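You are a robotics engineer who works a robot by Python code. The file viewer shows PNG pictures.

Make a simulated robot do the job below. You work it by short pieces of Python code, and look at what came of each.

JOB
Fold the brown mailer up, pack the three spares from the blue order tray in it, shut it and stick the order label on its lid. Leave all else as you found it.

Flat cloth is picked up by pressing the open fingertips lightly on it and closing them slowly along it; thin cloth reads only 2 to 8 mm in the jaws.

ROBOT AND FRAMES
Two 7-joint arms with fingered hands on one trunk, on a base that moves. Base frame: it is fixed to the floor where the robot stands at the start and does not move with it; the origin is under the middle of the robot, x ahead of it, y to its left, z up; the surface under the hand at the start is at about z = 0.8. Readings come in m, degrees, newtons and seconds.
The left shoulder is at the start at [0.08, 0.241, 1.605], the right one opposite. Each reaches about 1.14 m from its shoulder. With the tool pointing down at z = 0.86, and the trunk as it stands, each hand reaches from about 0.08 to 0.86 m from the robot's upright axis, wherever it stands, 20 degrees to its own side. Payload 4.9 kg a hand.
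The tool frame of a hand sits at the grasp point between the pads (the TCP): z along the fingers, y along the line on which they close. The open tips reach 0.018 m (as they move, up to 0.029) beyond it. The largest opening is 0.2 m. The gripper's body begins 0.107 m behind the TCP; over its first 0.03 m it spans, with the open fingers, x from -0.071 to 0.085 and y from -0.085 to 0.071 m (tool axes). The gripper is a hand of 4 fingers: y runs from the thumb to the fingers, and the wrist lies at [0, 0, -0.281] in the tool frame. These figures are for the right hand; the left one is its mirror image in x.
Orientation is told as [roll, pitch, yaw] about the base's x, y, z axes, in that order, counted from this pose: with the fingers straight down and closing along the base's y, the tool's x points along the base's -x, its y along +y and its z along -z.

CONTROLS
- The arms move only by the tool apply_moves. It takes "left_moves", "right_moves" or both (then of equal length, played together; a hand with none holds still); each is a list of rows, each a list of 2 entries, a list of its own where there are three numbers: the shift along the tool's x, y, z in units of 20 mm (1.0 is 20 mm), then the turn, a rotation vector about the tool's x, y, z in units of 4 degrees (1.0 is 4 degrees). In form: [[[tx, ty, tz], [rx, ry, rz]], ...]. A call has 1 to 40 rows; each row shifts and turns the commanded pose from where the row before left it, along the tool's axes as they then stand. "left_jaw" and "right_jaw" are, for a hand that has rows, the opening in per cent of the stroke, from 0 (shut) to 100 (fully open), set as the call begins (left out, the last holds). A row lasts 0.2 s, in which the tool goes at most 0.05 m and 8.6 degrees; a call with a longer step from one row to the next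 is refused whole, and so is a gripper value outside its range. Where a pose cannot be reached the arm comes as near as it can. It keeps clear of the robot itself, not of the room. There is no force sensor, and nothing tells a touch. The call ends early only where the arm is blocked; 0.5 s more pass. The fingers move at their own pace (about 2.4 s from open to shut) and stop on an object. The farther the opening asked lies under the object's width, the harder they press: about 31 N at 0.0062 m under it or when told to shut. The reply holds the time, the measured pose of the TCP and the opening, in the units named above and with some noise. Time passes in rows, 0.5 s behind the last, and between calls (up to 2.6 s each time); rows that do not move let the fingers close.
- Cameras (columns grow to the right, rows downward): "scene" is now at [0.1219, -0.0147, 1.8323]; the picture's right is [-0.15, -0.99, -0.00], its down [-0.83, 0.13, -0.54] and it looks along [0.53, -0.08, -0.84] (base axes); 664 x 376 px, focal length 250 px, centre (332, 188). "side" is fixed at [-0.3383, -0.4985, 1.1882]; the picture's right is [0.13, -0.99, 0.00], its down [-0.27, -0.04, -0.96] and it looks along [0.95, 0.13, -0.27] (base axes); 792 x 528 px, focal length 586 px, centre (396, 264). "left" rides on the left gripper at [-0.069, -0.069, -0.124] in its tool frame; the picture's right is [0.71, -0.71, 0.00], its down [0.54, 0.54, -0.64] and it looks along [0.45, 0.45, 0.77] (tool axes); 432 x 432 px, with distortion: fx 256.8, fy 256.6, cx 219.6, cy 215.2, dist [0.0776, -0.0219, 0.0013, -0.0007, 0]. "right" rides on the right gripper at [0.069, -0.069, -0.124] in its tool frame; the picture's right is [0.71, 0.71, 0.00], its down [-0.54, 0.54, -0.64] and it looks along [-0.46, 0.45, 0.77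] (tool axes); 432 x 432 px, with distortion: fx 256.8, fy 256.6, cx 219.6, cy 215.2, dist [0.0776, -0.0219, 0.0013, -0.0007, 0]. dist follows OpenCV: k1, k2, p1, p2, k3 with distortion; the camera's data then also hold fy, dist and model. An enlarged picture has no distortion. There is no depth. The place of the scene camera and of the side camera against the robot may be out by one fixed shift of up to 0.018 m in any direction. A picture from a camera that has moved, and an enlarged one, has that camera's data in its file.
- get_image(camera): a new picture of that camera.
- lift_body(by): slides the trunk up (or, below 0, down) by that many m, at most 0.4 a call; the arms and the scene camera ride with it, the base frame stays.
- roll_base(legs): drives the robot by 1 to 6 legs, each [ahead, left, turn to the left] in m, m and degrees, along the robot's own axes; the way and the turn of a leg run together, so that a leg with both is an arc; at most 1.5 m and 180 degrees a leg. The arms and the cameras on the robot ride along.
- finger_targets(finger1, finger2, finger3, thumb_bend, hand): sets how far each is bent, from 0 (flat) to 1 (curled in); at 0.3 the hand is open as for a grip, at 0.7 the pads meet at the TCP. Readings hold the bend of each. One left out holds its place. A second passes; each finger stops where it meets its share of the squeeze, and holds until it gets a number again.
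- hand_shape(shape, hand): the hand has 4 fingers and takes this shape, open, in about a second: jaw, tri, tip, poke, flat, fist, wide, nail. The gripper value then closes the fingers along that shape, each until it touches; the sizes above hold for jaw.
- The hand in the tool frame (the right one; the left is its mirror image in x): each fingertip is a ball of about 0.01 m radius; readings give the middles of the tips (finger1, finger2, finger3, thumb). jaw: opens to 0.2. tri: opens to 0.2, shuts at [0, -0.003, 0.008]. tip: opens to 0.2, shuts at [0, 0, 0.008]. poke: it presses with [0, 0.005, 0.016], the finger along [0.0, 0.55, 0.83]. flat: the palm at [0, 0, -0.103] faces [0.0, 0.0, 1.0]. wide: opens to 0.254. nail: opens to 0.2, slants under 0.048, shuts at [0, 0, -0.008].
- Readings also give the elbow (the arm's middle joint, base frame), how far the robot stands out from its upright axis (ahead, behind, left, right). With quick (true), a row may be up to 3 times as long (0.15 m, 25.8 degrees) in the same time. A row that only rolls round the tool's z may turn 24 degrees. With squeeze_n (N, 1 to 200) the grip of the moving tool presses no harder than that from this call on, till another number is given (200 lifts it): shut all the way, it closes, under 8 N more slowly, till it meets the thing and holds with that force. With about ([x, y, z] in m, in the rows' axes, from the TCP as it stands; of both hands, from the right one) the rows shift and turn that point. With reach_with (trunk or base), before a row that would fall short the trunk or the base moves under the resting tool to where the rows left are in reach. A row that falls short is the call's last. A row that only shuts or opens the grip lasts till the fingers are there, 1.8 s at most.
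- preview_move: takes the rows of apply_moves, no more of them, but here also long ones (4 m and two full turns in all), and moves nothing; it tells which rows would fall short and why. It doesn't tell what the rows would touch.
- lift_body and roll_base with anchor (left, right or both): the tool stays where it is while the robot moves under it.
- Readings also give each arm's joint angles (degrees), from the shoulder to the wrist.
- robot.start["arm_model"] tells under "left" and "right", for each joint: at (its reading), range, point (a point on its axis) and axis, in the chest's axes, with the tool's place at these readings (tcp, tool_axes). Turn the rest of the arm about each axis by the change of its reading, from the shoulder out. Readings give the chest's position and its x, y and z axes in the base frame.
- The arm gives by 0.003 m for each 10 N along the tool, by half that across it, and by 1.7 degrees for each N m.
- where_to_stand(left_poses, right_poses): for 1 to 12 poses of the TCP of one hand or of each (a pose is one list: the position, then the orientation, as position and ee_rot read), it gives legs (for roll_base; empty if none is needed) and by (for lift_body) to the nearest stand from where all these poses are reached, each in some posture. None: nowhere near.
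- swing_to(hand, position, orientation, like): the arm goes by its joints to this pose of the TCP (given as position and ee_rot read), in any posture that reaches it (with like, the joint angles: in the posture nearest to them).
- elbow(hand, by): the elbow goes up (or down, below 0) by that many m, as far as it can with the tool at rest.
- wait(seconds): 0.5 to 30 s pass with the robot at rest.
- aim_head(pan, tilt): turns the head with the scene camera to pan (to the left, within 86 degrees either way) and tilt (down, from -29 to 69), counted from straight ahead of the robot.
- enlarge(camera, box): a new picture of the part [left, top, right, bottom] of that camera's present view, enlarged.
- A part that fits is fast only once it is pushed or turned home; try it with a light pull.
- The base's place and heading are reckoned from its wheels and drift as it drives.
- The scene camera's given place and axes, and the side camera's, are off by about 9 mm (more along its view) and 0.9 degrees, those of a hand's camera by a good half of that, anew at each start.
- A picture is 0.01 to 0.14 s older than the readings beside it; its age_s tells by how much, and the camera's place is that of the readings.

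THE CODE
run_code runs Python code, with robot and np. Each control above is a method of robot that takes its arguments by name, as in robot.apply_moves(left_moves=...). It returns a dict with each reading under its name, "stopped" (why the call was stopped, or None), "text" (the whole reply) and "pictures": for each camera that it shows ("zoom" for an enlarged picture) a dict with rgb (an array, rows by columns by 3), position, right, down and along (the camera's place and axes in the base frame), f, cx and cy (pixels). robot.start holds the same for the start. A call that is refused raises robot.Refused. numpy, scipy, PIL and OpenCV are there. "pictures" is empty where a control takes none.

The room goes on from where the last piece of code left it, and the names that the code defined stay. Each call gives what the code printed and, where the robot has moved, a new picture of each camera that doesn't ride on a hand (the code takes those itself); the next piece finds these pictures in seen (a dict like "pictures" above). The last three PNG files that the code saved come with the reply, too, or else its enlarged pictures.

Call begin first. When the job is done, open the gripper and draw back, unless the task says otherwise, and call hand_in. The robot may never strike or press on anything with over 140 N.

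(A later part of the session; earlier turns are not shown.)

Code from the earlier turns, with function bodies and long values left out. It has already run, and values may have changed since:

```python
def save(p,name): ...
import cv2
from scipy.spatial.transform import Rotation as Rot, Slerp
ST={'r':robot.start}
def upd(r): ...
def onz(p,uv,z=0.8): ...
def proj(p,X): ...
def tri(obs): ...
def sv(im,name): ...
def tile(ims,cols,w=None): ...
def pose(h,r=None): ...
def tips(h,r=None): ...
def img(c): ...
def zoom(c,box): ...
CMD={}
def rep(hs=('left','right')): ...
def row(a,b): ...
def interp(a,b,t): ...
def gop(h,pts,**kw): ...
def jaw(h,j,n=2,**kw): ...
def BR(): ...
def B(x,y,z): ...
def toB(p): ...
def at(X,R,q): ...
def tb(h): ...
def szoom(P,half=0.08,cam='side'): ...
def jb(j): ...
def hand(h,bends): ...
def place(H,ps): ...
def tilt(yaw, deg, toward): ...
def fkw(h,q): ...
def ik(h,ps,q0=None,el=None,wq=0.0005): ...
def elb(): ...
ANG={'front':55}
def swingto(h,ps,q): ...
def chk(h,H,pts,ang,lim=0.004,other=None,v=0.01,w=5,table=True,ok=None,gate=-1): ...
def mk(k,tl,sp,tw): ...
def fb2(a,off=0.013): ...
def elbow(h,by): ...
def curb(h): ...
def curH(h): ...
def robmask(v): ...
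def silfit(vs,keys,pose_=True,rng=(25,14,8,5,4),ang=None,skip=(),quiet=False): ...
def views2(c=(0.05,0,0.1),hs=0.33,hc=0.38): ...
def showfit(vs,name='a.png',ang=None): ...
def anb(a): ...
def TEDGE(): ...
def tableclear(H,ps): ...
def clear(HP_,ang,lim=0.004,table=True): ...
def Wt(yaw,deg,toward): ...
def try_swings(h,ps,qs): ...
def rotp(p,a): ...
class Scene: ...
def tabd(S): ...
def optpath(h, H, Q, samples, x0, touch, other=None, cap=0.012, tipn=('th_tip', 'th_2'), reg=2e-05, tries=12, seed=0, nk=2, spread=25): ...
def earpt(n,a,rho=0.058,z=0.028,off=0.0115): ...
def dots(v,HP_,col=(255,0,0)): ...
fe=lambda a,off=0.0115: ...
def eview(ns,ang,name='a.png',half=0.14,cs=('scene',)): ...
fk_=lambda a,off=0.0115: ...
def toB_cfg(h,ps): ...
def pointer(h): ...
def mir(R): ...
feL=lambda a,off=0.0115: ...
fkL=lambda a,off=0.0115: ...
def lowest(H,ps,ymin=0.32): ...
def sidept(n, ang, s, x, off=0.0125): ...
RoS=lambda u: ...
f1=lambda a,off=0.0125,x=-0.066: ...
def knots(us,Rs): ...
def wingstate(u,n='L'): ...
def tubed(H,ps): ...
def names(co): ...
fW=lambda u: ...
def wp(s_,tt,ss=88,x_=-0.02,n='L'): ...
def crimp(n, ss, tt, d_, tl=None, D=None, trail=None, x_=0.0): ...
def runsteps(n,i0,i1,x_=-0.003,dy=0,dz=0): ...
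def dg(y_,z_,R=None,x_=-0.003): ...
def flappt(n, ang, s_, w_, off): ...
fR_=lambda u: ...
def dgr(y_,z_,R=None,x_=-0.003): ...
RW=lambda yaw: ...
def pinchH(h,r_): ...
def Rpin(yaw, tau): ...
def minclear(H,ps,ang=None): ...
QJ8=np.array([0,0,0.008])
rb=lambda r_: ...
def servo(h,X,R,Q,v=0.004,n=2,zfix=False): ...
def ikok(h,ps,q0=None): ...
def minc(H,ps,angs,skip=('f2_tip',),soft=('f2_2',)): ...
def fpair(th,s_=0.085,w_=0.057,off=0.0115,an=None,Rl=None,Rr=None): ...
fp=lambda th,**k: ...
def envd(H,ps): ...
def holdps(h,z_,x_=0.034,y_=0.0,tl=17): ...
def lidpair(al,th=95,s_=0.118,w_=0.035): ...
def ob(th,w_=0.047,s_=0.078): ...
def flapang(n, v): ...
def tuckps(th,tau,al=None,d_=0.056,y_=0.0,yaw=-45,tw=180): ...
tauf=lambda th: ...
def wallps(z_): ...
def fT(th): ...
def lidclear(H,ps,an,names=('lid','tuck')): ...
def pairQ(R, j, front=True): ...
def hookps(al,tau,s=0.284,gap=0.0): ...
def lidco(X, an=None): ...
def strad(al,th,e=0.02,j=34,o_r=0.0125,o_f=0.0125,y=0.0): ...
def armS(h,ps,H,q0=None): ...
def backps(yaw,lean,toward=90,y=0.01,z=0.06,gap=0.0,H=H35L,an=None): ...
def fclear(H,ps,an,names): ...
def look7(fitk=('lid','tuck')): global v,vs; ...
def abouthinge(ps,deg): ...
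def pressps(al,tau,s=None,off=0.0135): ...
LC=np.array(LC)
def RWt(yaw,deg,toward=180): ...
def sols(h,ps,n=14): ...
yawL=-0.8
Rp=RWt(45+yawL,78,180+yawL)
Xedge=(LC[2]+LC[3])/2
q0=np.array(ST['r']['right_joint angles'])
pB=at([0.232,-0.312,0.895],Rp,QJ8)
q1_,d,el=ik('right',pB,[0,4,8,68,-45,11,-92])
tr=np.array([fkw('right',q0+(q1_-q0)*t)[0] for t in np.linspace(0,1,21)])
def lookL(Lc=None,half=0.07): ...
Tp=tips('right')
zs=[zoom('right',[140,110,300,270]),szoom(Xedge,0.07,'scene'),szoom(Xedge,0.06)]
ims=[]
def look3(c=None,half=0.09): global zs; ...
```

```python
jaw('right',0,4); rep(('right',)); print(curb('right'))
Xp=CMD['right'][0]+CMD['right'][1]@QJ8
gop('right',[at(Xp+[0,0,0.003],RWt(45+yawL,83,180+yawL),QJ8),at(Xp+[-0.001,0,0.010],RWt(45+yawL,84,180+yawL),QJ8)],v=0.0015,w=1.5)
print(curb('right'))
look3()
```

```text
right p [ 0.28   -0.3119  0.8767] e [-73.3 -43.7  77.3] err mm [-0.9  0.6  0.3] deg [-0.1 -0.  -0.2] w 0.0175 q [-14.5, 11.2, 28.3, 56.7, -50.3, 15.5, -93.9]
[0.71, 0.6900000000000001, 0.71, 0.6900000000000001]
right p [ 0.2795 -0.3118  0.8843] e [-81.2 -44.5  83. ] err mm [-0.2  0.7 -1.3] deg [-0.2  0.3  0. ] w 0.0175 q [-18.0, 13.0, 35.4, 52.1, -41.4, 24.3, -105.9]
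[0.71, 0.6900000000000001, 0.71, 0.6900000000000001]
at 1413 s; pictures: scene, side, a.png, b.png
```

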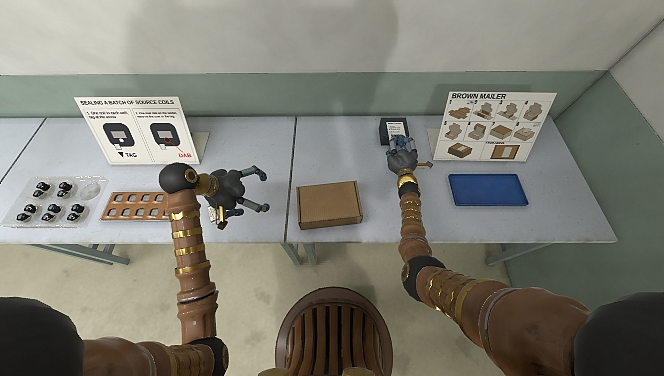

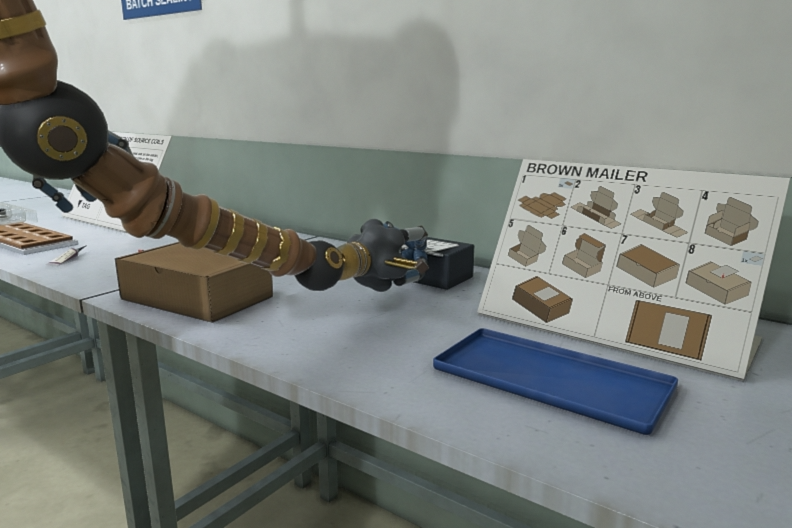

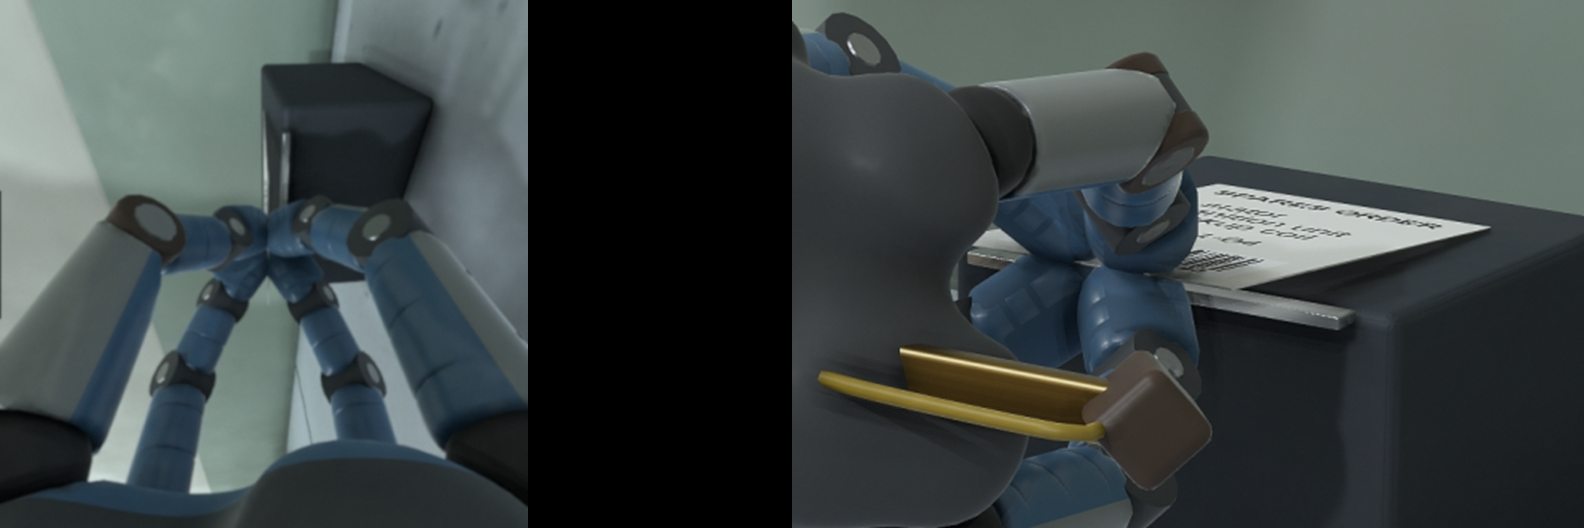

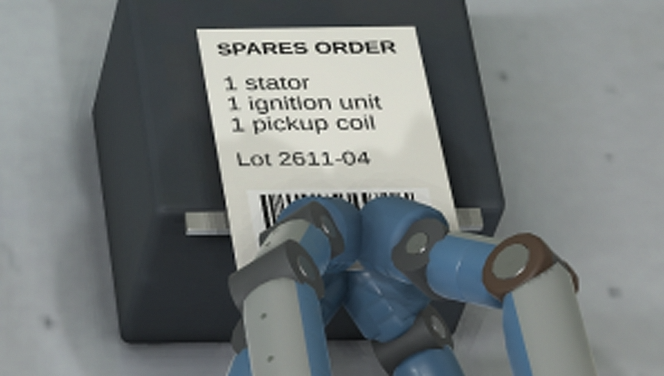

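```python
R84=RWt(45+yawL,84,180+yawL)
gop('right',[at(Xp+[-0.003,0,0.022],R84,QJ8)],v=0.002); gop('right',[at(Xp+[-0.008,0,0.042],R84,QJ8)],v=0.004)
look3(Xedge+[0.04,0,0.03])
```

```text
right p [ 0.2783 -0.3131  0.8978] e [-81.1 -44.6  82.8] err mm [ 0.5 -0.7  0.2] deg [-0.   0.3 -0.1] w 0.0175 q [-18.4, 11.3, 34.1, 56.1, -42.0, 21.7, -103.3]
right p [ 0.2708 -0.3139  0.918 ] e [-81.1 -44.5  82.8] err mm [-1.9 -1.5  0.4] deg [-0.1  0.3 -0.1] w 0.0179 q [-19.1, 8.2, 31.8, 62.8, -43.2, 17.5, -99.0]
at 1417 s; pictures: scene, side, a.png, b.png
```

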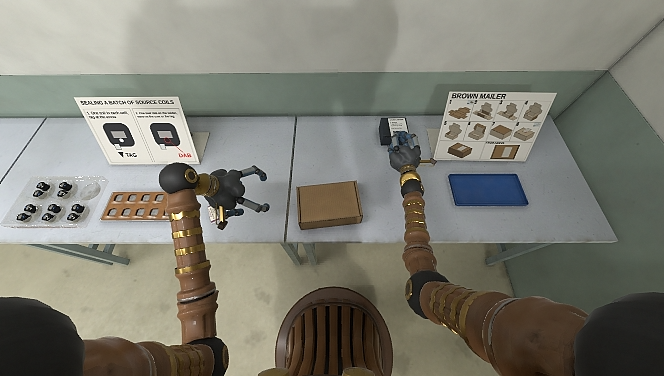

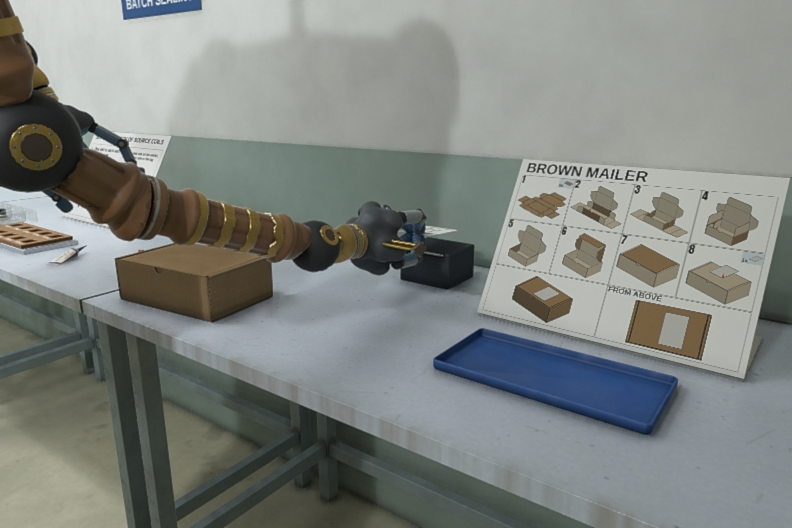

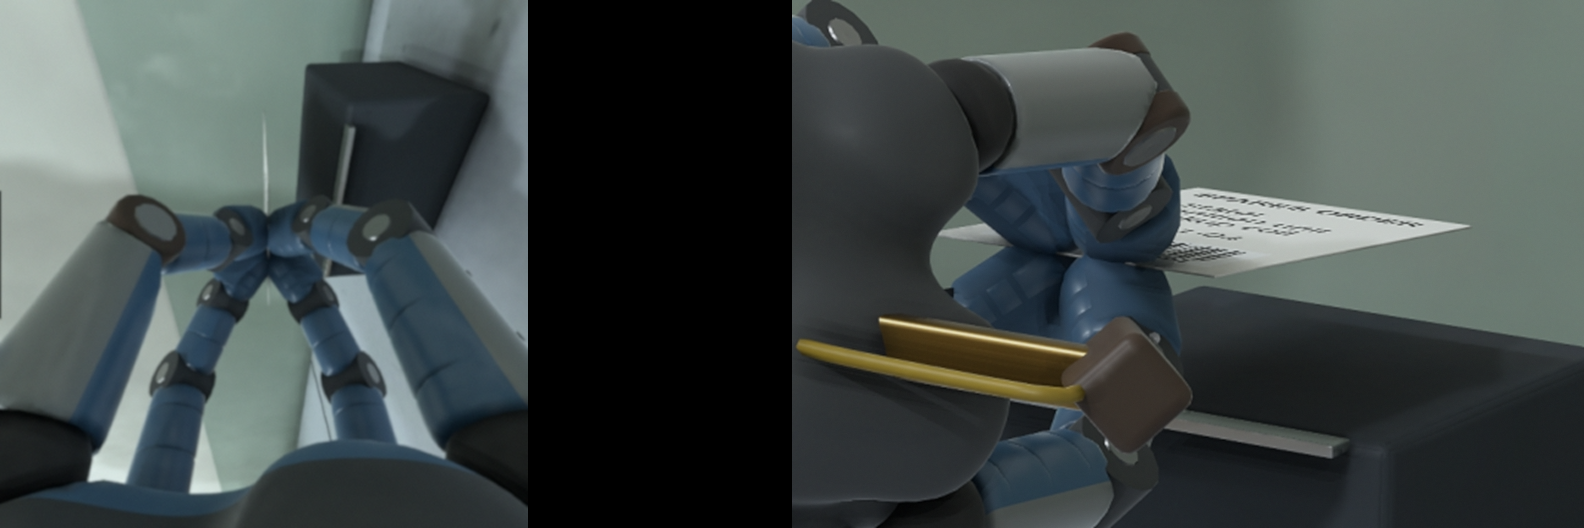

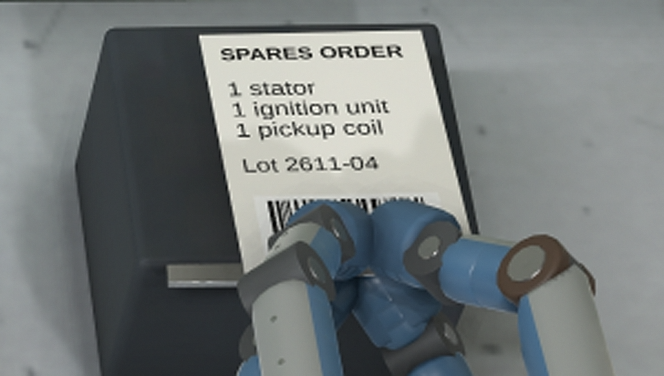

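```python
p,R=pose('right')
for nm,a,b in [('farL',(405,187),(199,35)),('farR',(678,226),(420,30))]:
    X,e=tri([(zs[2],a),(zs[1],b)]); loc=RWt(0,0).T; Rh=R@Rot.from_euler('z',45,degrees=True).as_matrix()
    print(nm,X.round(4),np.round(e,4),'tool',(R.T@(X-p)).round(4),'diag',(Rh.T@(X-p)).round(4))
print(Rh.round(2))
gop('right',[at([0.26,-0.312,0.96],RWt(45,82),QJ8),at([0.22,-0.312,1.0],RWt(45,80),QJ8)],v=0.01,w=3)
q0=np.array(ST['r']['right_joint angles'])
pB=at([0.03,-0.17,1.02],RWt(45,74),QJ8)
for like in ([-30,-25,0,110,-60,-30,-60],[-15,-25,0,110,-70,-25,-60]):
    q1_,d,el=ik('right',pB,like)
    F_=[fkw('right',q0+(q1_-q0)*t) for t in np.linspace(0,1,21)]; tr=np.array([f[0] for f in F_]); tip_=np.array([f[0]+0.11*f[1][:,2] for f in F_])
    print(q1_.round(0),el.round(3),tr.min(0).round(3),tr.max(0).round(3),tip_.min(0).round(3),tip_.max(0).round(3),'final',ikok('right',at(B(-0.047,-0.02,0.118),tilt(45,72,180),QJ8),q1_))
```

```text
farL [ 0.3814 -0.2753  0.9078] [0.0007 0.0007] tool [-0.03    0.0271  0.1104] diag [-0.0021  0.0404  0.1104]
farR [ 0.3805 -0.3505  0.9084] [0.001 0.001] tool [ 0.0228 -0.0264  0.1106] diag [-0.0026 -0.0348  0.1106]
[[-0.11  0.02  0.99]
 [-0.    1.   -0.02]
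 [-0.99 -0.   -0.11]]
right p [ 0.21   -0.3131  1.0016] e [-76.  -44.1  80. ] err mm [-2.2 -1.1  0.2] deg [-0.   0.  -0.2] w 0.0176 q [-8.9, -4.8, 15.7, 90.7, -126.8, 9.7, -7.9]
[-34. -28.   8. 116. -55. -29. -72.] [-0.62  -0.344  1.155] [ 0.022 -0.313  1.004] [ 0.207 -0.17   1.058] [ 0.128 -0.314  0.985] [ 0.316 -0.17   1.054] final (np.True_, 42, array([-41., -24.,  -7., 100., -81., -41., -45.]))
[-28. -28.   5. 116. -53. -26. -76.] [-0.629 -0.324  1.154] [ 0.022 -0.313  1.004] [ 0.207 -0.17   1.057] [ 0.128 -0.314  0.985] [ 0.316 -0.17   1.053] final (np.True_, 41, array([-35., -25., -10., 100., -83., -38., -45.]))
at 1419 s; pictures: scene, side
```

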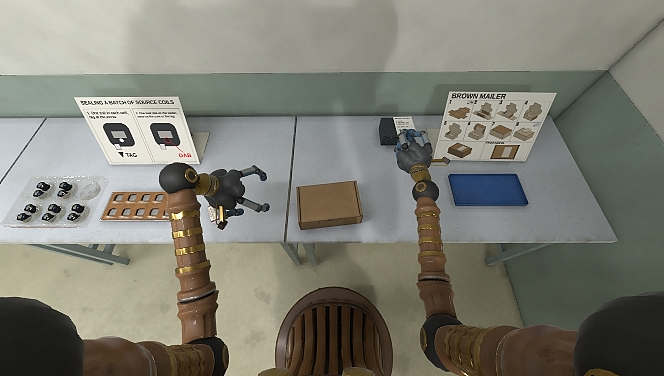

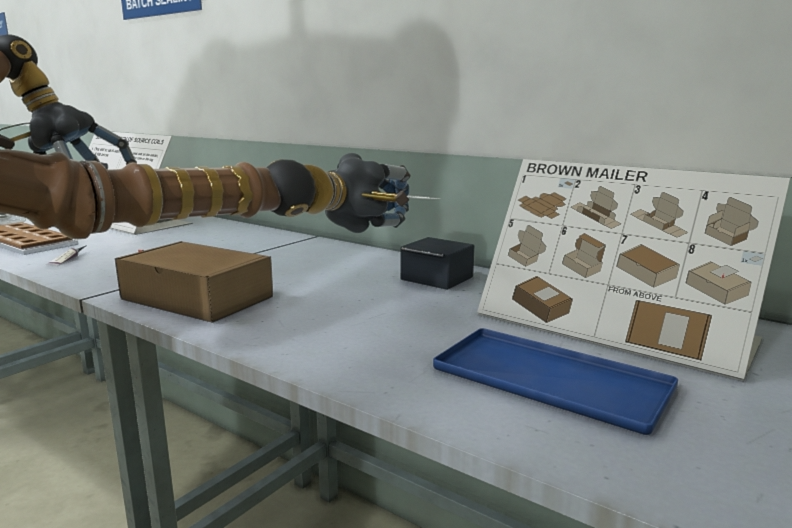

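```python
q1_,d,el=ik('right',pB,[-40,-30,12,116,-57,-32,-68])
swingto('right',pB,q1_); rep(('right',))
Rd=Rot.from_euler('z',45,degrees=True).as_matrix()
QF=Rd@np.array([-0.0015,0.0028,0.1105])   # middle of the label's far edge, tool frame
def layps(h,tl=72,x=0.0565,y=-0.02,yaw=0.0):
    R=tilt(45+yaw,tl,180+yaw); return at(B(x,y,0.0845+h),R,QF)
H0=hand('right',[0.70]*4)
for tl in (70,72,74,76):
    ps=layps(0,tl); print(tl,toB(ps[0]).round(4),clear(place(H0,ps),ANG,0.012),clear(place(hand('right',[jb(10)]*4),ps),ANG,0.008))
look3(pB[0]+[0.05,0,0],0.12)
```

```text
Traceback (most recent call last):
  File "code227", line 2, in <module>
    swingto('right',pB,q1_); rep(('right',))
    ~~~~~~~^^^^^^^^^^^^^^^^
  File "code50", line 3, in swingto
    r=upd(robot.swing_to(hand=h,position=[float(a) for a in w2b(ps[0])],orientation=[float(a) for a in R2e(WR@ps[1])],like=[float(a) for a in q]))
          ~~~~~~~~~~~~~~^^^^^^^^^^^^^^^^^^^^^^^^^^^^^^^^^^^^^^^^^^^^^^^^^^^^^^^^^^^^^^^^^^^^^^^^^^^^^^^^^^^^^^^^^^^^^^^^^^^^^^^^^^^^^^^^^^^^^^^^^
Refused: it found no way there; nothing moved
at 1419 s; pictures: scene, side
```

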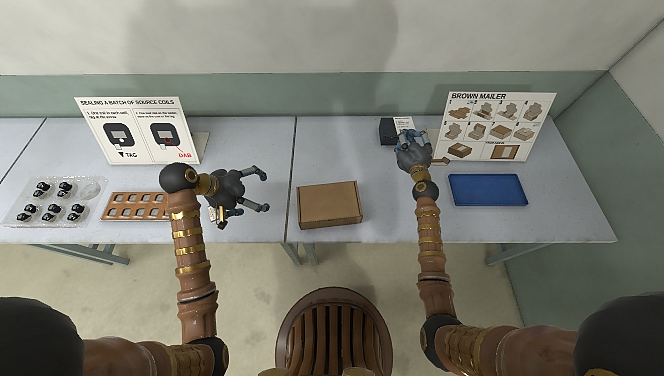

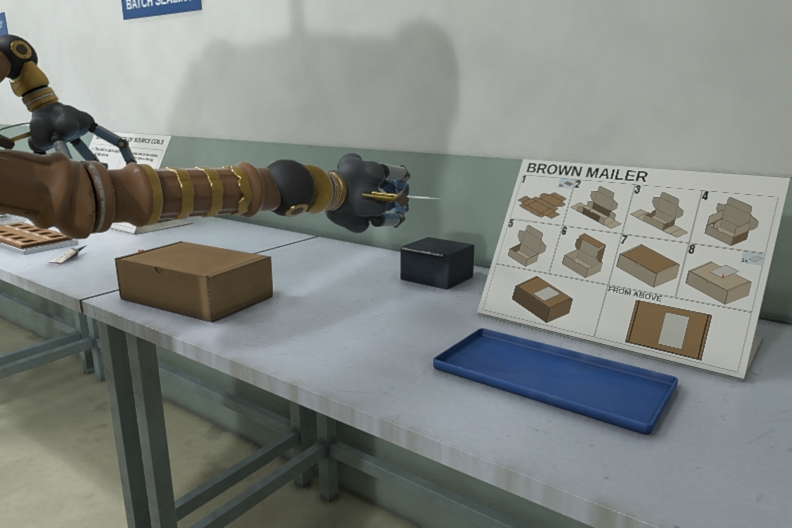

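```python
q0=np.array(ST['r']['right_joint angles']); done=False
for X_,tl,like in [([0.18,-0.26,1.0],72,[-45,-14,35,95,-45,-16,-85]),([0.20,-0.28,1.0],70,[-30,-8,28,92,-30,-12,-100]),([0.15,-0.25,1.0],72,[-60,-22,38,100,-55,-28,-65])]:
    pB=at(X_,RWt(45,tl),QJ8); q1_,d,el=ik('right',pB,like)
    F_=[fkw('right',q0+(q1_-q0)*t) for t in np.linspace(0,1,21)]; tip_=np.array([f[0]+0.11*f[1][:,2] for f in F_])
    print(q1_.round(0),el.round(3),tip_.min(0).round(3),tip_.max(0).round(3))
    if tip_[:,2].min()<0.93: continue
    try: swingto('right',pB,q1_); done=True; break
    except robot.Refused as e: print(e)
rep(('right',))
```

```text
[-63. -16.  49. 100. -24. -22. -97.] [-0.498 -0.347  1.133] [ 0.277 -0.314  0.968] [ 0.316 -0.26   1.031]
it found no way there; nothing moved
[ -46.   -9.   43.   99.    0.  -22. -129.] [-0.485 -0.292  1.123] [ 0.296 -0.357  0.965] [ 0.318 -0.28   1.051]
it found no way there; nothing moved
[-72. -25.  48. 104. -39. -28. -73.] [-0.502 -0.41   1.153] [ 0.247 -0.314  0.968] [ 0.316 -0.25   1.015]
it found no way there; nothing moved
right p [ 0.21   -0.3131  1.0016] e [-76.  -44.1  80. ] err mm [-2.2 -1.1  0.2] deg [-0.   0.  -0.2] w 0.0176 q [-8.9, -4.8, 15.7, 90.7, -126.8, 9.7, -7.9]
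at 1419 s; pictures: scene, side
```

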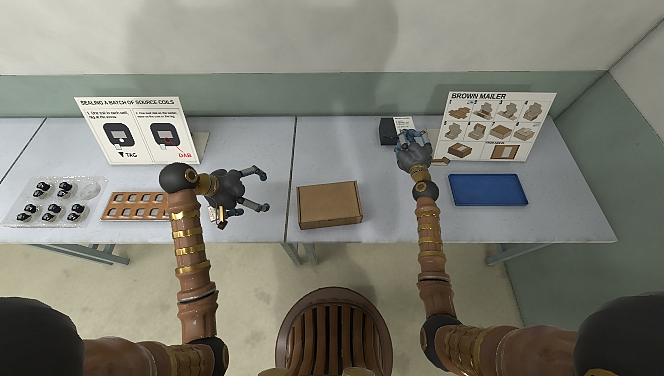

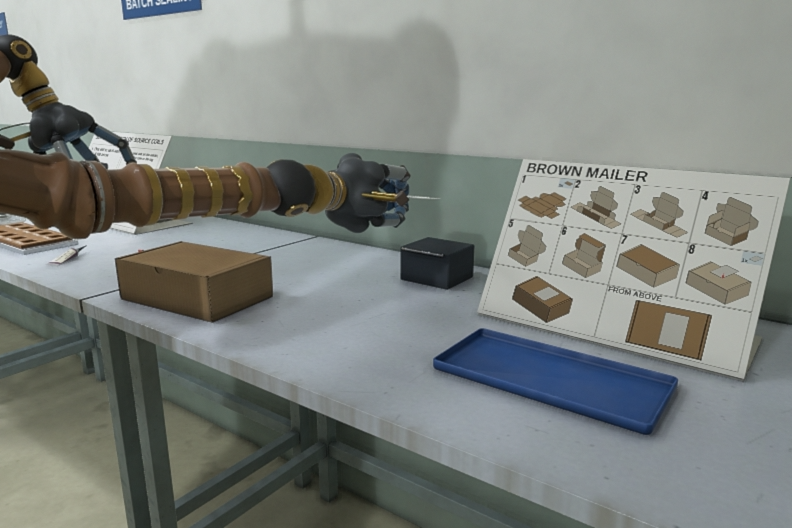

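```python
q0=np.array(ST['r']['right_joint angles'])
pB=at([0.06,-0.19,1.02],RWt(45,76),QJ8); q1_,d,el=ik('right',pB,[-35,-25,10,112,-60,-27,-68]); print(q1_.round(0))
dp=CMD['right'][0]-fkw('right',q0)[0]; print(dp)
seqq=[q0+(q1_-q0)*t for t in np.linspace(0,1,21)[1:]]
ptsj=[(fkw('right',q)[0]+dp,fkw('right',q)[1]) for q in seqq]
print([envd(H0,p_)['card'] for p_ in ptsj[::3]])
for k in (0,4,8):
    gop('right',ptsj[k:k+4],v=0.008,w=2.5); print('   want',seqq[k+3].round(0))
```

```text
[-36. -26.  14. 112. -55. -25. -70.]
[ 0.0048  0.0013 -0.0025]
Traceback (most recent call last):
  File "code229", line 6, in <module>
    print([envd(H0,p_)['card'] for p_ in ptsj[::3]])
                ^^
NameError: name 'H0' is not defined
at 1419 s; pictures: none, as the robot has not moved
```

```python
H0=hand('right',[0.70]*4)
print([envd(H0,p_)['card'] for p_ in ptsj[::3]])
for k in (0,4,8):
    gop('right',ptsj[k:k+4],v=0.008,w=2.5); print('   want',seqq[k+3].round(0))
```

```text
[np.float64(0.191), np.float64(0.227), np.float64(0.259), np.float64(0.286), np.float64(0.31), np.float64(0.332), np.float64(0.354)]
right p [ 0.1881 -0.2753  1.0302] e [-83.2 -44.5  85.6] err mm [-0.5 -1.4  0.8] deg [-0.2  0.2 -0.2] w 0.0172 q [-16.4, -9.0, 16.8, 94.9, -117.6, 2.0, -15.2]
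   want [ -14.   -9.   15.   95. -113.    3.  -20.]
right p [ 0.159  -0.2489  1.046 ] e [-86.5 -45.3  87.7] err mm [-1.2 -1.6 -0.2] deg [0.1 0.1 0.2] w 0.0174 q [-10.7, -12.6, 8.0, 99.2, -118.3, -1.8, -14.4]
   want [-20. -13.  15.  99. -98.  -4. -33.]
right p [ 0.1264 -0.2285  1.0509] e [-85.3 -45.8  86. ] err mm [-2.6 -1.1  1.2] deg [0.2 0.  0.4] w 0.0174 q [10.6, -17.0, -10.8, 103.7, -116.4, 0.3, -20.8]
   want [-25. -17.  15. 104. -84. -11. -45.]
at 1426 s; pictures: scene, side
```

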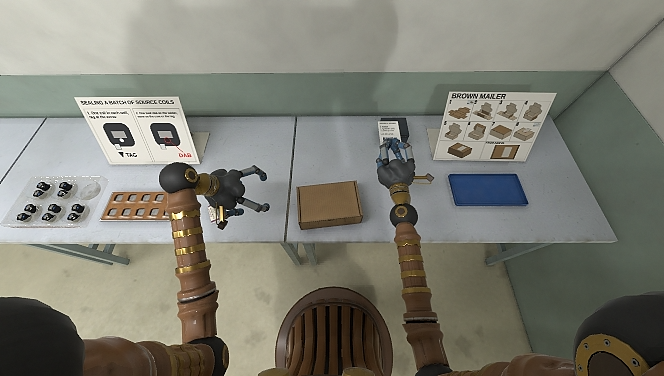

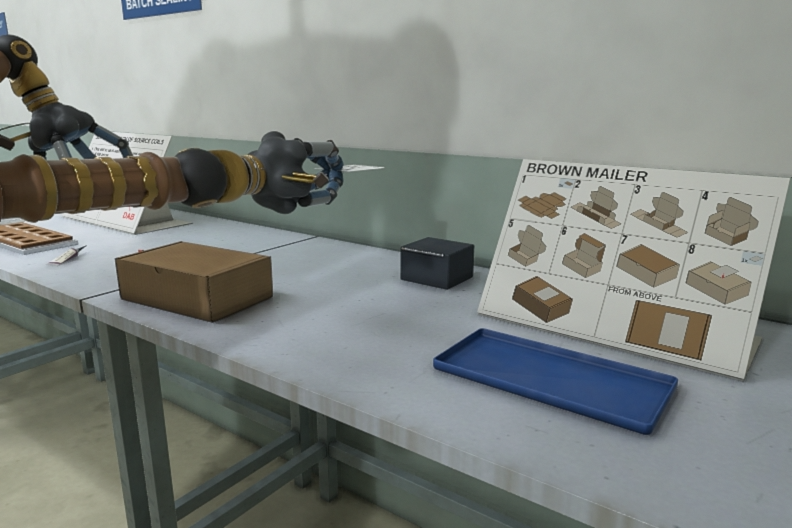

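```python
elb()
q0=np.array(ST['r']['right_joint angles']); dp=CMD['right'][0]-fkw('right',q0)[0]
q1_=q0+np.array([-25,0,15,0,15,-24,-12.])
seqq=[q0+(q1_-q0)*t for t in np.linspace(0,1,9)[1:]]
ptsj=[(fkw('right',q)[0]+dp,fkw('right',q)[1]) for q in seqq]
print(ptsj[-1][0],ptsj[-1][1][:,2],[envd(H0,p_)['card'] for p_ in ptsj[::3]])
for k in (0,4):
    gop('right',ptsj[k:k+4],v=0.008,w=2.5); print('   want',seqq[k+3].round(0))
elb()
```

```text
left elbow W [-0.503  0.278  1.124]
right elbow W [-0.566 -0.22   1.132]
[ 0.1159 -0.2694  1.0731] [ 0.9704 -0.2388  0.0376] [np.float64(0.301), np.float64(0.296), np.float64(0.29)]
right p [ 0.1222 -0.2483  1.0646] e [-90.6 -45.   83.3] err mm [-0.9 -1.2 -0.1] deg [ 0.1  0.  -0.1] w 0.0174 q [6.6, -17.1, -9.4, 103.4, -117.3, -9.5, -20.3]
   want [  -2.  -17.   -3.  104. -109.  -12.  -27.]
right p [ 0.116  -0.2714  1.0717] e [-93.  -44.1  78.2] err mm [ 0.1 -2.  -1.4] deg [-0.1  0.  -0.1] w 0.0174 q [10.3, -17.3, -13.2, 103.1, -115.0, -16.6, -24.5]
   want [ -14.  -17.    4.  104. -101.  -24.  -33.]
left elbow W [-0.503  0.278  1.124]
right elbow W [-0.567 -0.219  1.129]
at 1429 s; pictures: scene, side
```

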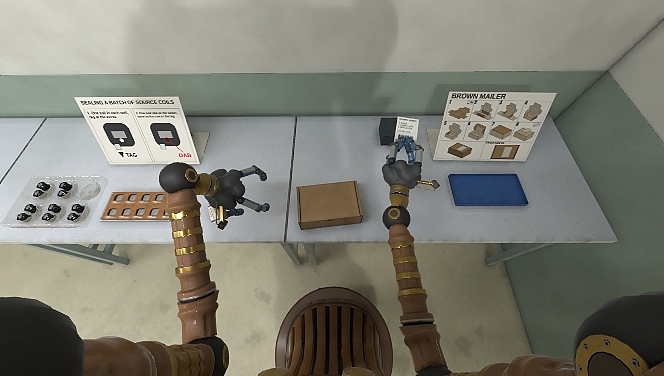

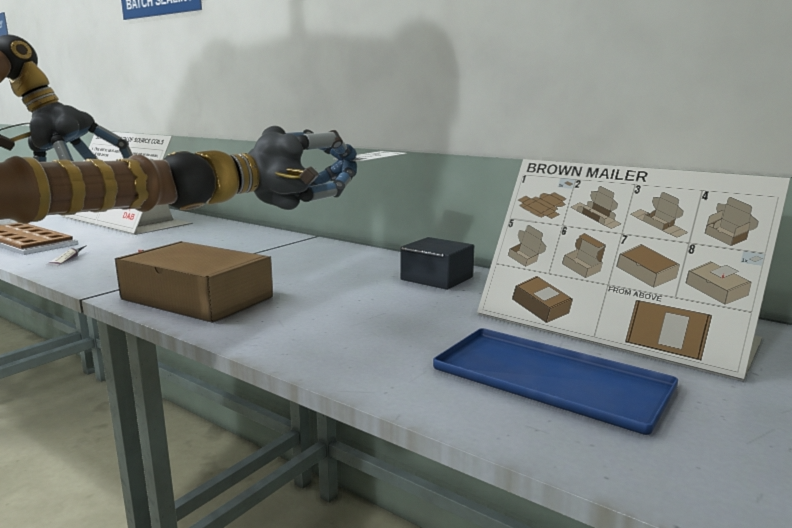

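```python
Rd=Rot.from_euler('z',45,degrees=True).as_matrix()
QF=Rd@np.array([-0.0015,0.0028,0.1105])
def layps(h,tl=72,x=0.0565,y=-0.02,yaw=0.0):
    R=tilt(45+yaw,tl,180+yaw); return at(B(x,y,0.0845+h),R,QF)
for tl in (70,72,74,76):
    ps=layps(0,tl); print(tl,toB(ps[0]).round(4),clear(place(H0,ps),ANG,0.012),clear(place(hand('right',[jb(10)]*4),ps),ANG,0.008))
for p_ in [at([0.09,-0.2,1.03],RWt(37,78,172),QJ8),at([0.05,-0.12,1.0],RWt(42,74,177),QJ8)]:
    gop('right',[p_],v=0.01,w=3); elb()
```

```text
70 [-0.0478 -0.0228  0.1209] {} {'f1_1/front': 6, 'f2_1/front': 6}
72 [-0.0491 -0.0228  0.1172] {'f1_1/front': 8, 'f2_1/front': 8, 'f1_1/lid': 10, 'f1_2/lid': 11, 'f2_1/lid': 10, 'f2_2/lid': 11, 'f1_1/tuck': 10, 'f2_1/tuck': 10} {'f1_1/front': 2, 'f1_2/front': 6, 'f2_1/front': 2, 'f2_2/front': 6, 'f1_1/lid': 4, 'f1_2/lid': 5, 'f2_1/lid': 4, 'f2_2/lid': 5, 'f1_1/tuck': 4, 'f1_2/tuck': 6, 'f2_1/tuck': 4, 'f2_2/tuck': 6}
74 [-0.0501 -0.0228  0.1135] {'f1_1/front': 3, 'f1_2/front': 9, 'f2_1/front': 3, 'f2_2/front': 9, 'f1_1/lid': 6, 'f1_2/lid': 7, 'f2_1/lid': 6, 'f2_2/lid': 7, 'f1_1/tuck': 6, 'f1_2/tuck': 8, 'f2_1/tuck': 6, 'f2_2/tuck': 8} {'f1_1/front': -2, 'f1_2/front': 2, 'f2_1/front': -2, 'f2_2/front': 2, 'f1_1/lid': -1, 'f1_2/lid': 1, 'f1_tip/lid': 6, 'f2_1/lid': -1, 'f2_2/lid': 1, 'f2_tip/lid': 6, 'f1_1/tuck': -1, 'f1_2/tuck': 2, 'f2_1/tuck': -1, 'f2_2/tuck': 2}
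76 [-0.0511 -0.0228  0.1098] {'f1_1/front': -1, 'f1_2/front': 5, 'f2_1/front': -1, 'f2_2/front': 5, 'f1_1/lid': 1, 'f1_2/lid': 2, 'f1_tip/lid': 9, 'f2_1/lid': 1, 'f2_2/lid': 2, 'f2_tip/lid': 9, 'f1_1/tuck': 1, 'f1_2/tuck': 4, 'f2_1/tuck': 1, 'f2_2/tuck': 4} {'f1_1/front': -7, 'f1_2/front': -1, 'f2_1/front': -7, 'f2_2/front': -1, 'f1_1/lid': -5, 'f1_2/lid': -3, 'f1_tip/lid': 2, 'f2_1/lid': -5, 'f2_2/lid': -3, 'f2_tip/lid': 2, 'f1_1/tuck': -5, 'f1_2/tuck': -2, 'f2_1/tuck': -5, 'f2_2/tuck': -2}
right p [ 0.0806 -0.1999  1.0326] e [-73.5 -43.9  70.3] err mm [-1.7 -1.   0.9] deg [ 0.1 -0.2 -0.1] w 0.0173 q [4.9, -21.3, -14.7, 109.8, -59.8, -19.0, -78.5]
left elbow W [-0.503  0.278  1.124]
right elbow W [-0.599 -0.221  1.138]
right p [ 0.0409 -0.1216  1.0046] e [-67.8 -42.8  71.5] err mm [-1.4 -2.   2.4] deg [ 0.   0.1 -0. ] w 0.0173 q [2.2, -24.2, -19.8, 109.7, -61.4, -22.2, -78.5]
left elbow W [-0.503  0.278  1.124]
right elbow W [-0.624 -0.222  1.145]
at 1434 s; pictures: scene, side
```

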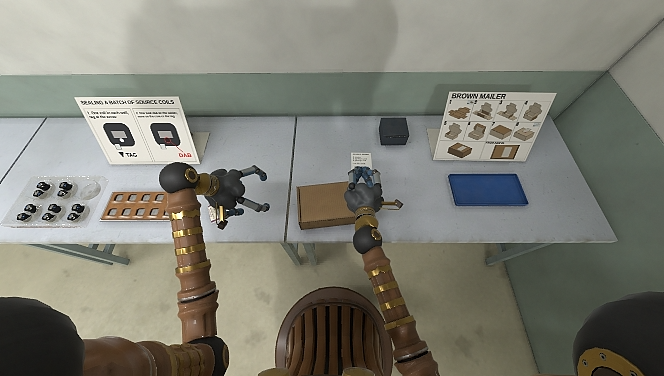

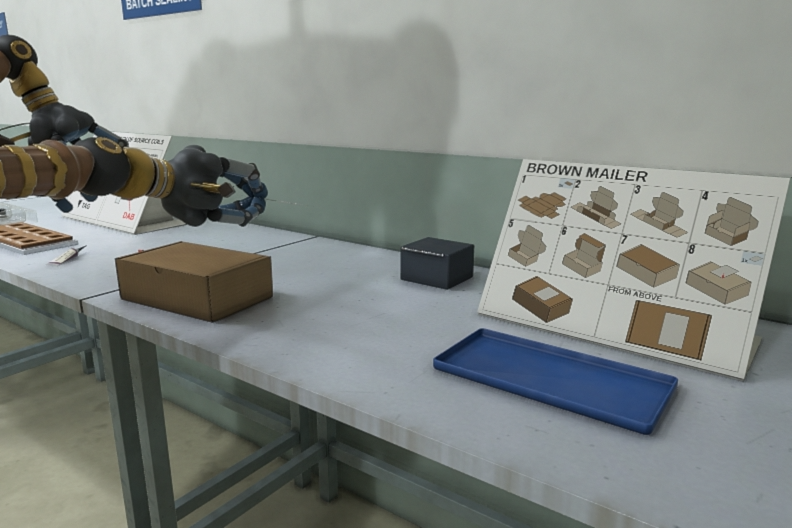

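```python
ph=layps(0.03,72)
mid=((CMD['right'][0]+ph[0])/2+np.array([0,0,0.01]),interp(CMD['right'],ph,0.5)[1])
chk('right',H0,[mid,ph],ANG,lim=0.02,other=curH('left'),ok=())
gop('right',[mid],v=0.008,w=3); elb()
gop('right',[ph],v=0.008,w=3); elb()
look3(B(0,-0.02,0.1),0.16)
```

```text
chk {} (190, 'f3_1', 'f1_2')
right p [-0.0079 -0.0732  0.9846] e [-66.6 -42.4  74.7] err mm [-0.8 -0.3 -0.1] deg [-0.1  0.1  0.1] w 0.0174 q [1.6, -28.7, -23.3, 109.6, -70.2, -20.6, -72.0]
left elbow W [-0.503  0.278  1.124]
right elbow W [-0.658 -0.222  1.158]
right p [-0.0569 -0.0254  0.9469] e [-65.5 -41.9  77.6] err mm [-0.4  0.8 -0.3] deg [-0.4 -0.1 -0.1] w 0.0173 q [-4.3, -30.2, -24.7, 105.0, -86.3, -22.9, -55.3]
left elbow W [-0.503  0.278  1.124]
right elbow W [-0.67  -0.238  1.163]
at 1438 s; pictures: scene, side, a.png, b.png
```

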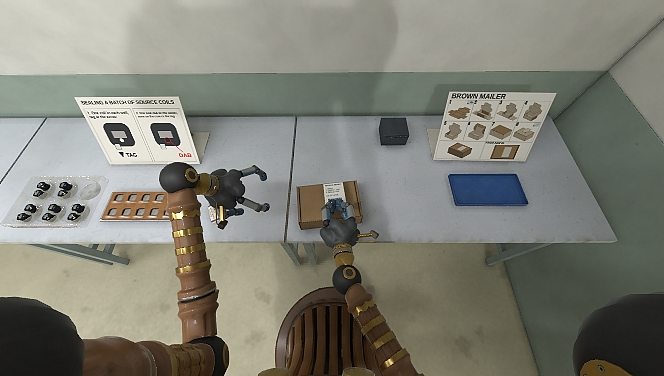

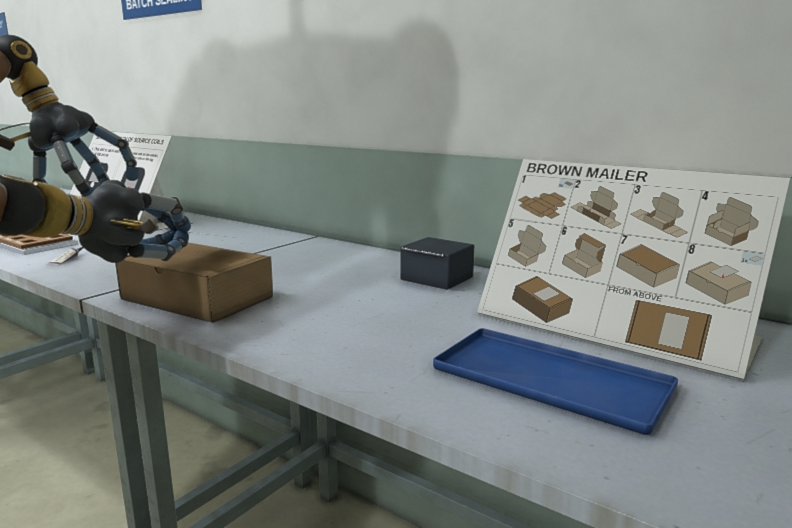

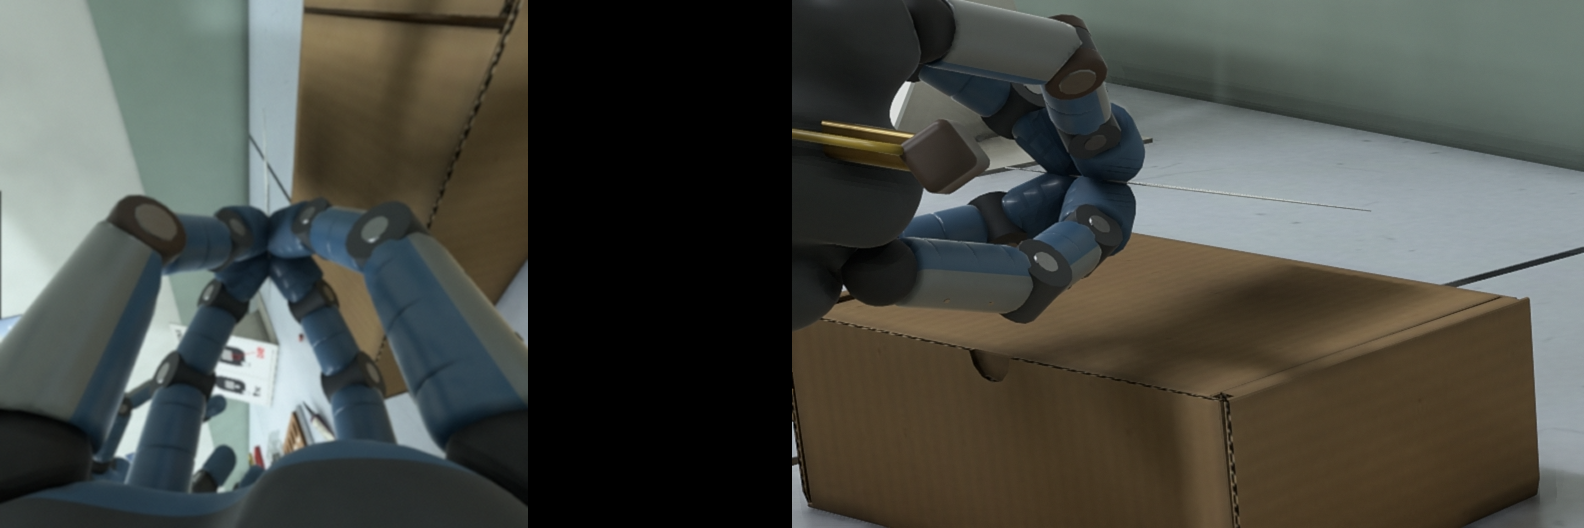

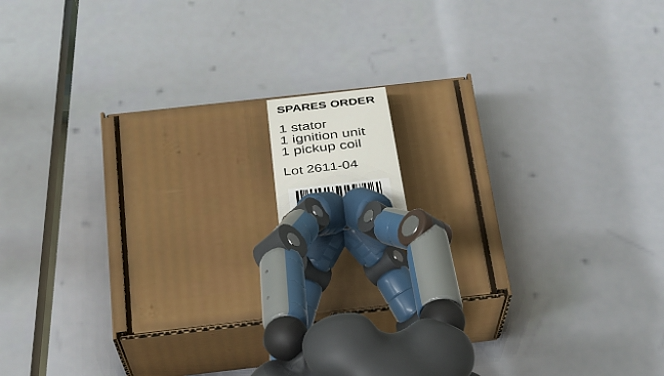

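```python
vb=zs[1]
cr=np.array([toB(onz(vb,u,0.8+0.084)) for u in [(103,114),(471,75),(509,294),(114,336)]]); print(cr.round(4),cr.mean(0).round(4))
p,R=pose('right'); Xfar=p+R@QF; print('far by arm',toB(Xfar).round(4))
lf=np.array([toB(onz(vb,u,Xfar[2])) for u in [(266,99),(386,87)]]); print(lf.round(4),lf.mean(0).round(4),np.degrees(np.arctan2(*(lf[1]-lf[0])[:2]*[1,-1])))
print('farR tri',[np.round(a,4) for a in tri([(zs[2],(1371-792,211)),(vb,(386,87))])], toB(tri([(zs[2],(1371-792,211)),(vb,(386,87))])[0]).round(4))
print('box edges yaw',np.degrees(np.arctan2(*(cr[1]-cr[0])[:2]*[1,-1])),np.degrees(np.arctan2(*(cr[2]-cr[3])[:2]*[1,-1])))
try:
    r=upd(robot.elbow(hand='right',by=0.03)); print(r['stopped'],r['right_joint angles']); elb()
except robot.Refused as e: print(e)
rep(('right',))
```

```text
[[ 0.076   0.1221  0.084 ]
 [ 0.0782 -0.1208  0.084 ]
 [-0.077  -0.1201  0.084 ]
 [-0.0774  0.1221  0.084 ]] [-0.0001  0.0008  0.084 ]
far by arm [ 0.0562 -0.0196  0.1142]
[[ 0.0587  0.0159  0.1142]
 [ 0.0589 -0.0607  0.1142]] [ 0.0588 -0.0224  0.1142] 0.12906252385624203
farR tri [array([ 0.054 , -0.0548,  0.9141]), array([0.0002, 0.0002])] [ 0.0587 -0.0605  0.1141]
box edges yaw 0.5205102431658033 0.0946481695086246
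None [-4.2, -30.2, -24.7, 105.0, -86.2, -22.9, -55.4]
left elbow W [-0.503  0.278  1.124]
right elbow W [-0.67  -0.238  1.163]
right p [-0.0566 -0.0257  0.9469] e [-65.5 -42.   77.5] err mm [-0.1  0.5 -0.3] deg [-0.3 -0.1 -0.2] w 0.0174 q [-4.2, -30.2, -24.7, 105.0, -86.2, -22.9, -55.4]
at 1439 s; pictures: scene, side
```

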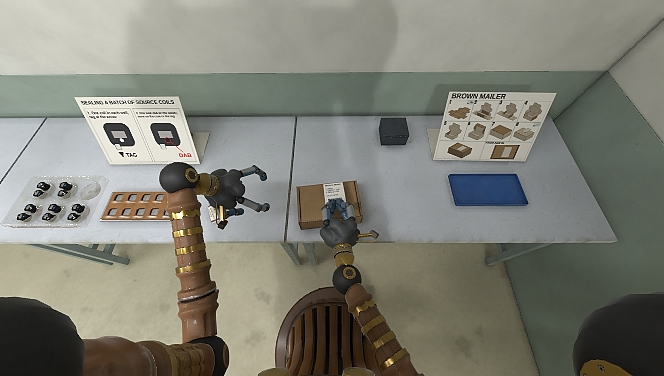

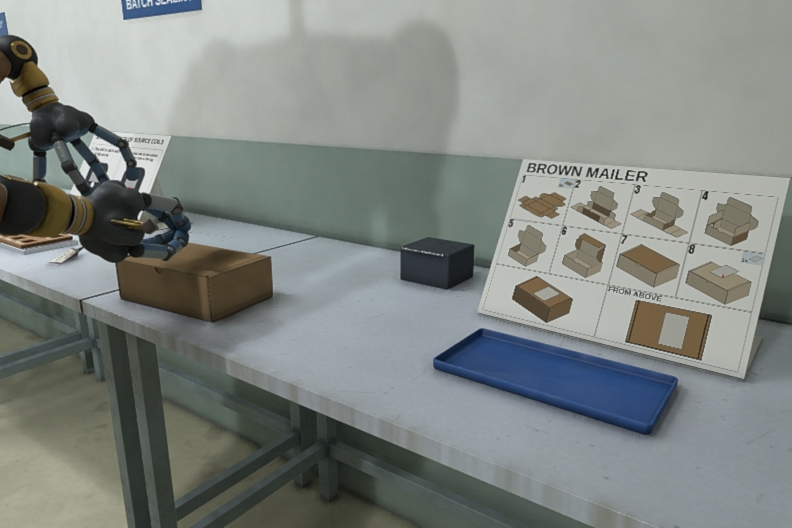

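```python
pl=layps(0.0035,72,x=0.0548,y=-0.0172)
gop('right',[layps(0.015,72,x=0.0548,y=-0.0172)],v=0.004); gop('right',[pl],v=0.002)
ps=[CMD['right'],(pl[0]+BR()@np.array([-0.015,0,0.0]),pl[1]),(pl[0]+BR()@np.array([-0.03,0,0.005]),pl[1]),(pl[0]+BR()@np.array([-0.03,-0.05,0.07]),pl[1])]
print(robot.preview_move(right_moves=[row(ps[i],ps[i+1]) for i in range(3)])['text'])
p,R=pose('right'); print('far by arm',toB(p+R@QF).round(4))
look3(B(0.0,-0.02,0.095),0.1)
```

```text
right p [-0.0596 -0.023   0.9328] e [-65.5 -42.   77.5] err mm [-1.2  0.6  0.6] deg [-0.3 -0.1 -0.2] w 0.0174 q [-5.2, -29.4, -24.6, 102.4, -90.5, -23.6, -50.1]
right p [-0.0599 -0.0249  0.9216] e [-65.5 -42.   77.5] err mm [-1.5 -1.4  0.9] deg [-0.3 -0.1 -0.2] w 0.018 q [-5.9, -28.7, -24.1, 100.6, -92.7, -24.0, -47.0]
every row is in reach
right fingertips at the last pose, as now bent (base frame): [[0.578, -0.032, 0.983], [0.585, -0.018, 0.983], [0.588, -0.02, 0.997], [0.584, -0.034, 0.998]]
far by arm [ 0.0533 -0.019   0.089 ]
at 1441 s; pictures: scene, side, a.png, b.png
```

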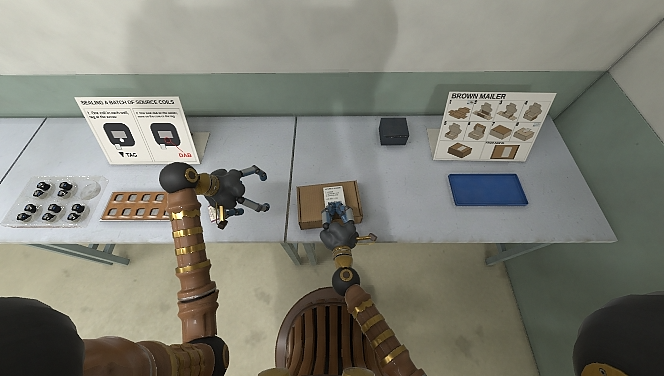

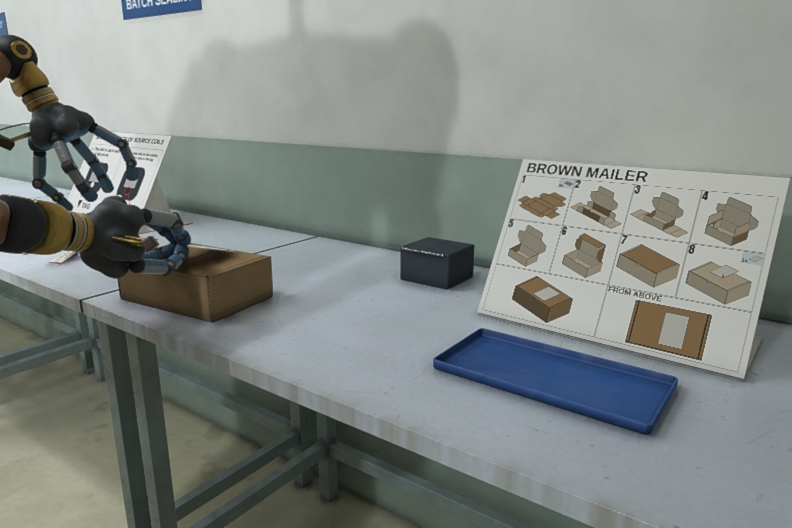

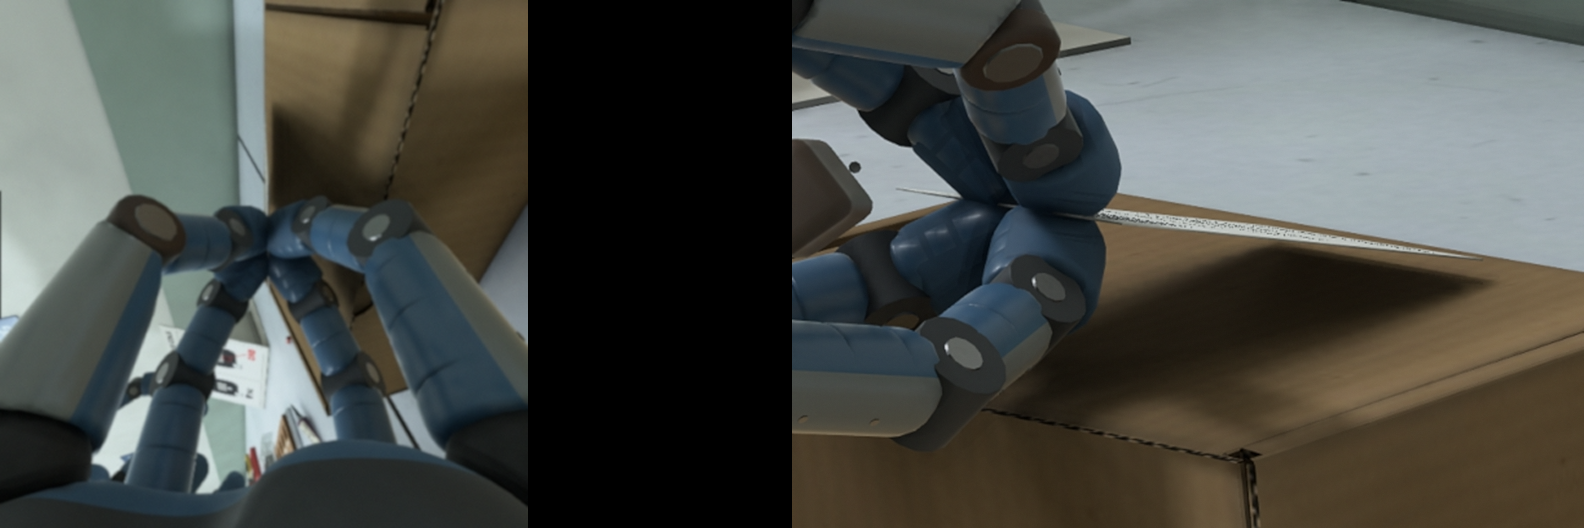

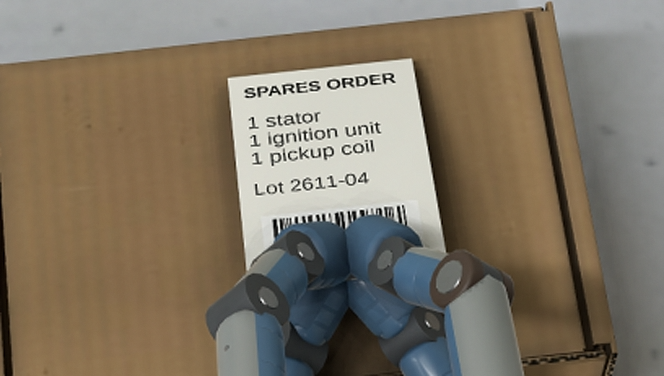

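```python
pl=layps(-0.0003,71.5,x=0.0555,y=-0.0165)
gop('right',[pl],v=0.0015)
p,R=pose('right'); print('far by arm',toB(p+R@QF).round(4))
za=szoom(B(0.0,-0.02,0.095),0.1)
jaw('right',5,5); rep(('right',)); tb('right')
look3(B(0.0,-0.02,0.095),0.1)
sv(tile([np.asarray(za['rgb']).astype('uint8'),np.asarray(zs[2]['rgb']).astype('uint8')],2),'a.png')
```

```text
right p [-0.058  -0.0242  0.9193] e [-64.8 -42.3  77.1] err mm [-0.5 -1.4  1.5] deg [ 0.2 -0.1 -0.2] w 0.018 q [-5.5, -28.6, -24.2, 100.5, -91.4, -23.5, -47.9]
far by arm [ 0.0549 -0.0181  0.0859]
right p [-0.058  -0.0242  0.9192] e [-64.5 -42.4  77.1] err mm [-0.5 -1.4  1.4] deg [0.3 0.1 0. ] w 0.018 q [-5.5, -28.6, -24.2, 100.5, -91.3, -23.5, -48.0]
right tips B mm [[-50.9, -28.5, 110.5], [-49.5, -12.8, 110.6], [-45.4, -14.0, 125.0], [-44.3, -28.9, 126.5]] [0.71, 0.71, 0.71, 0.67]
at 1443 s; pictures: scene, side, b.png, a.png
```

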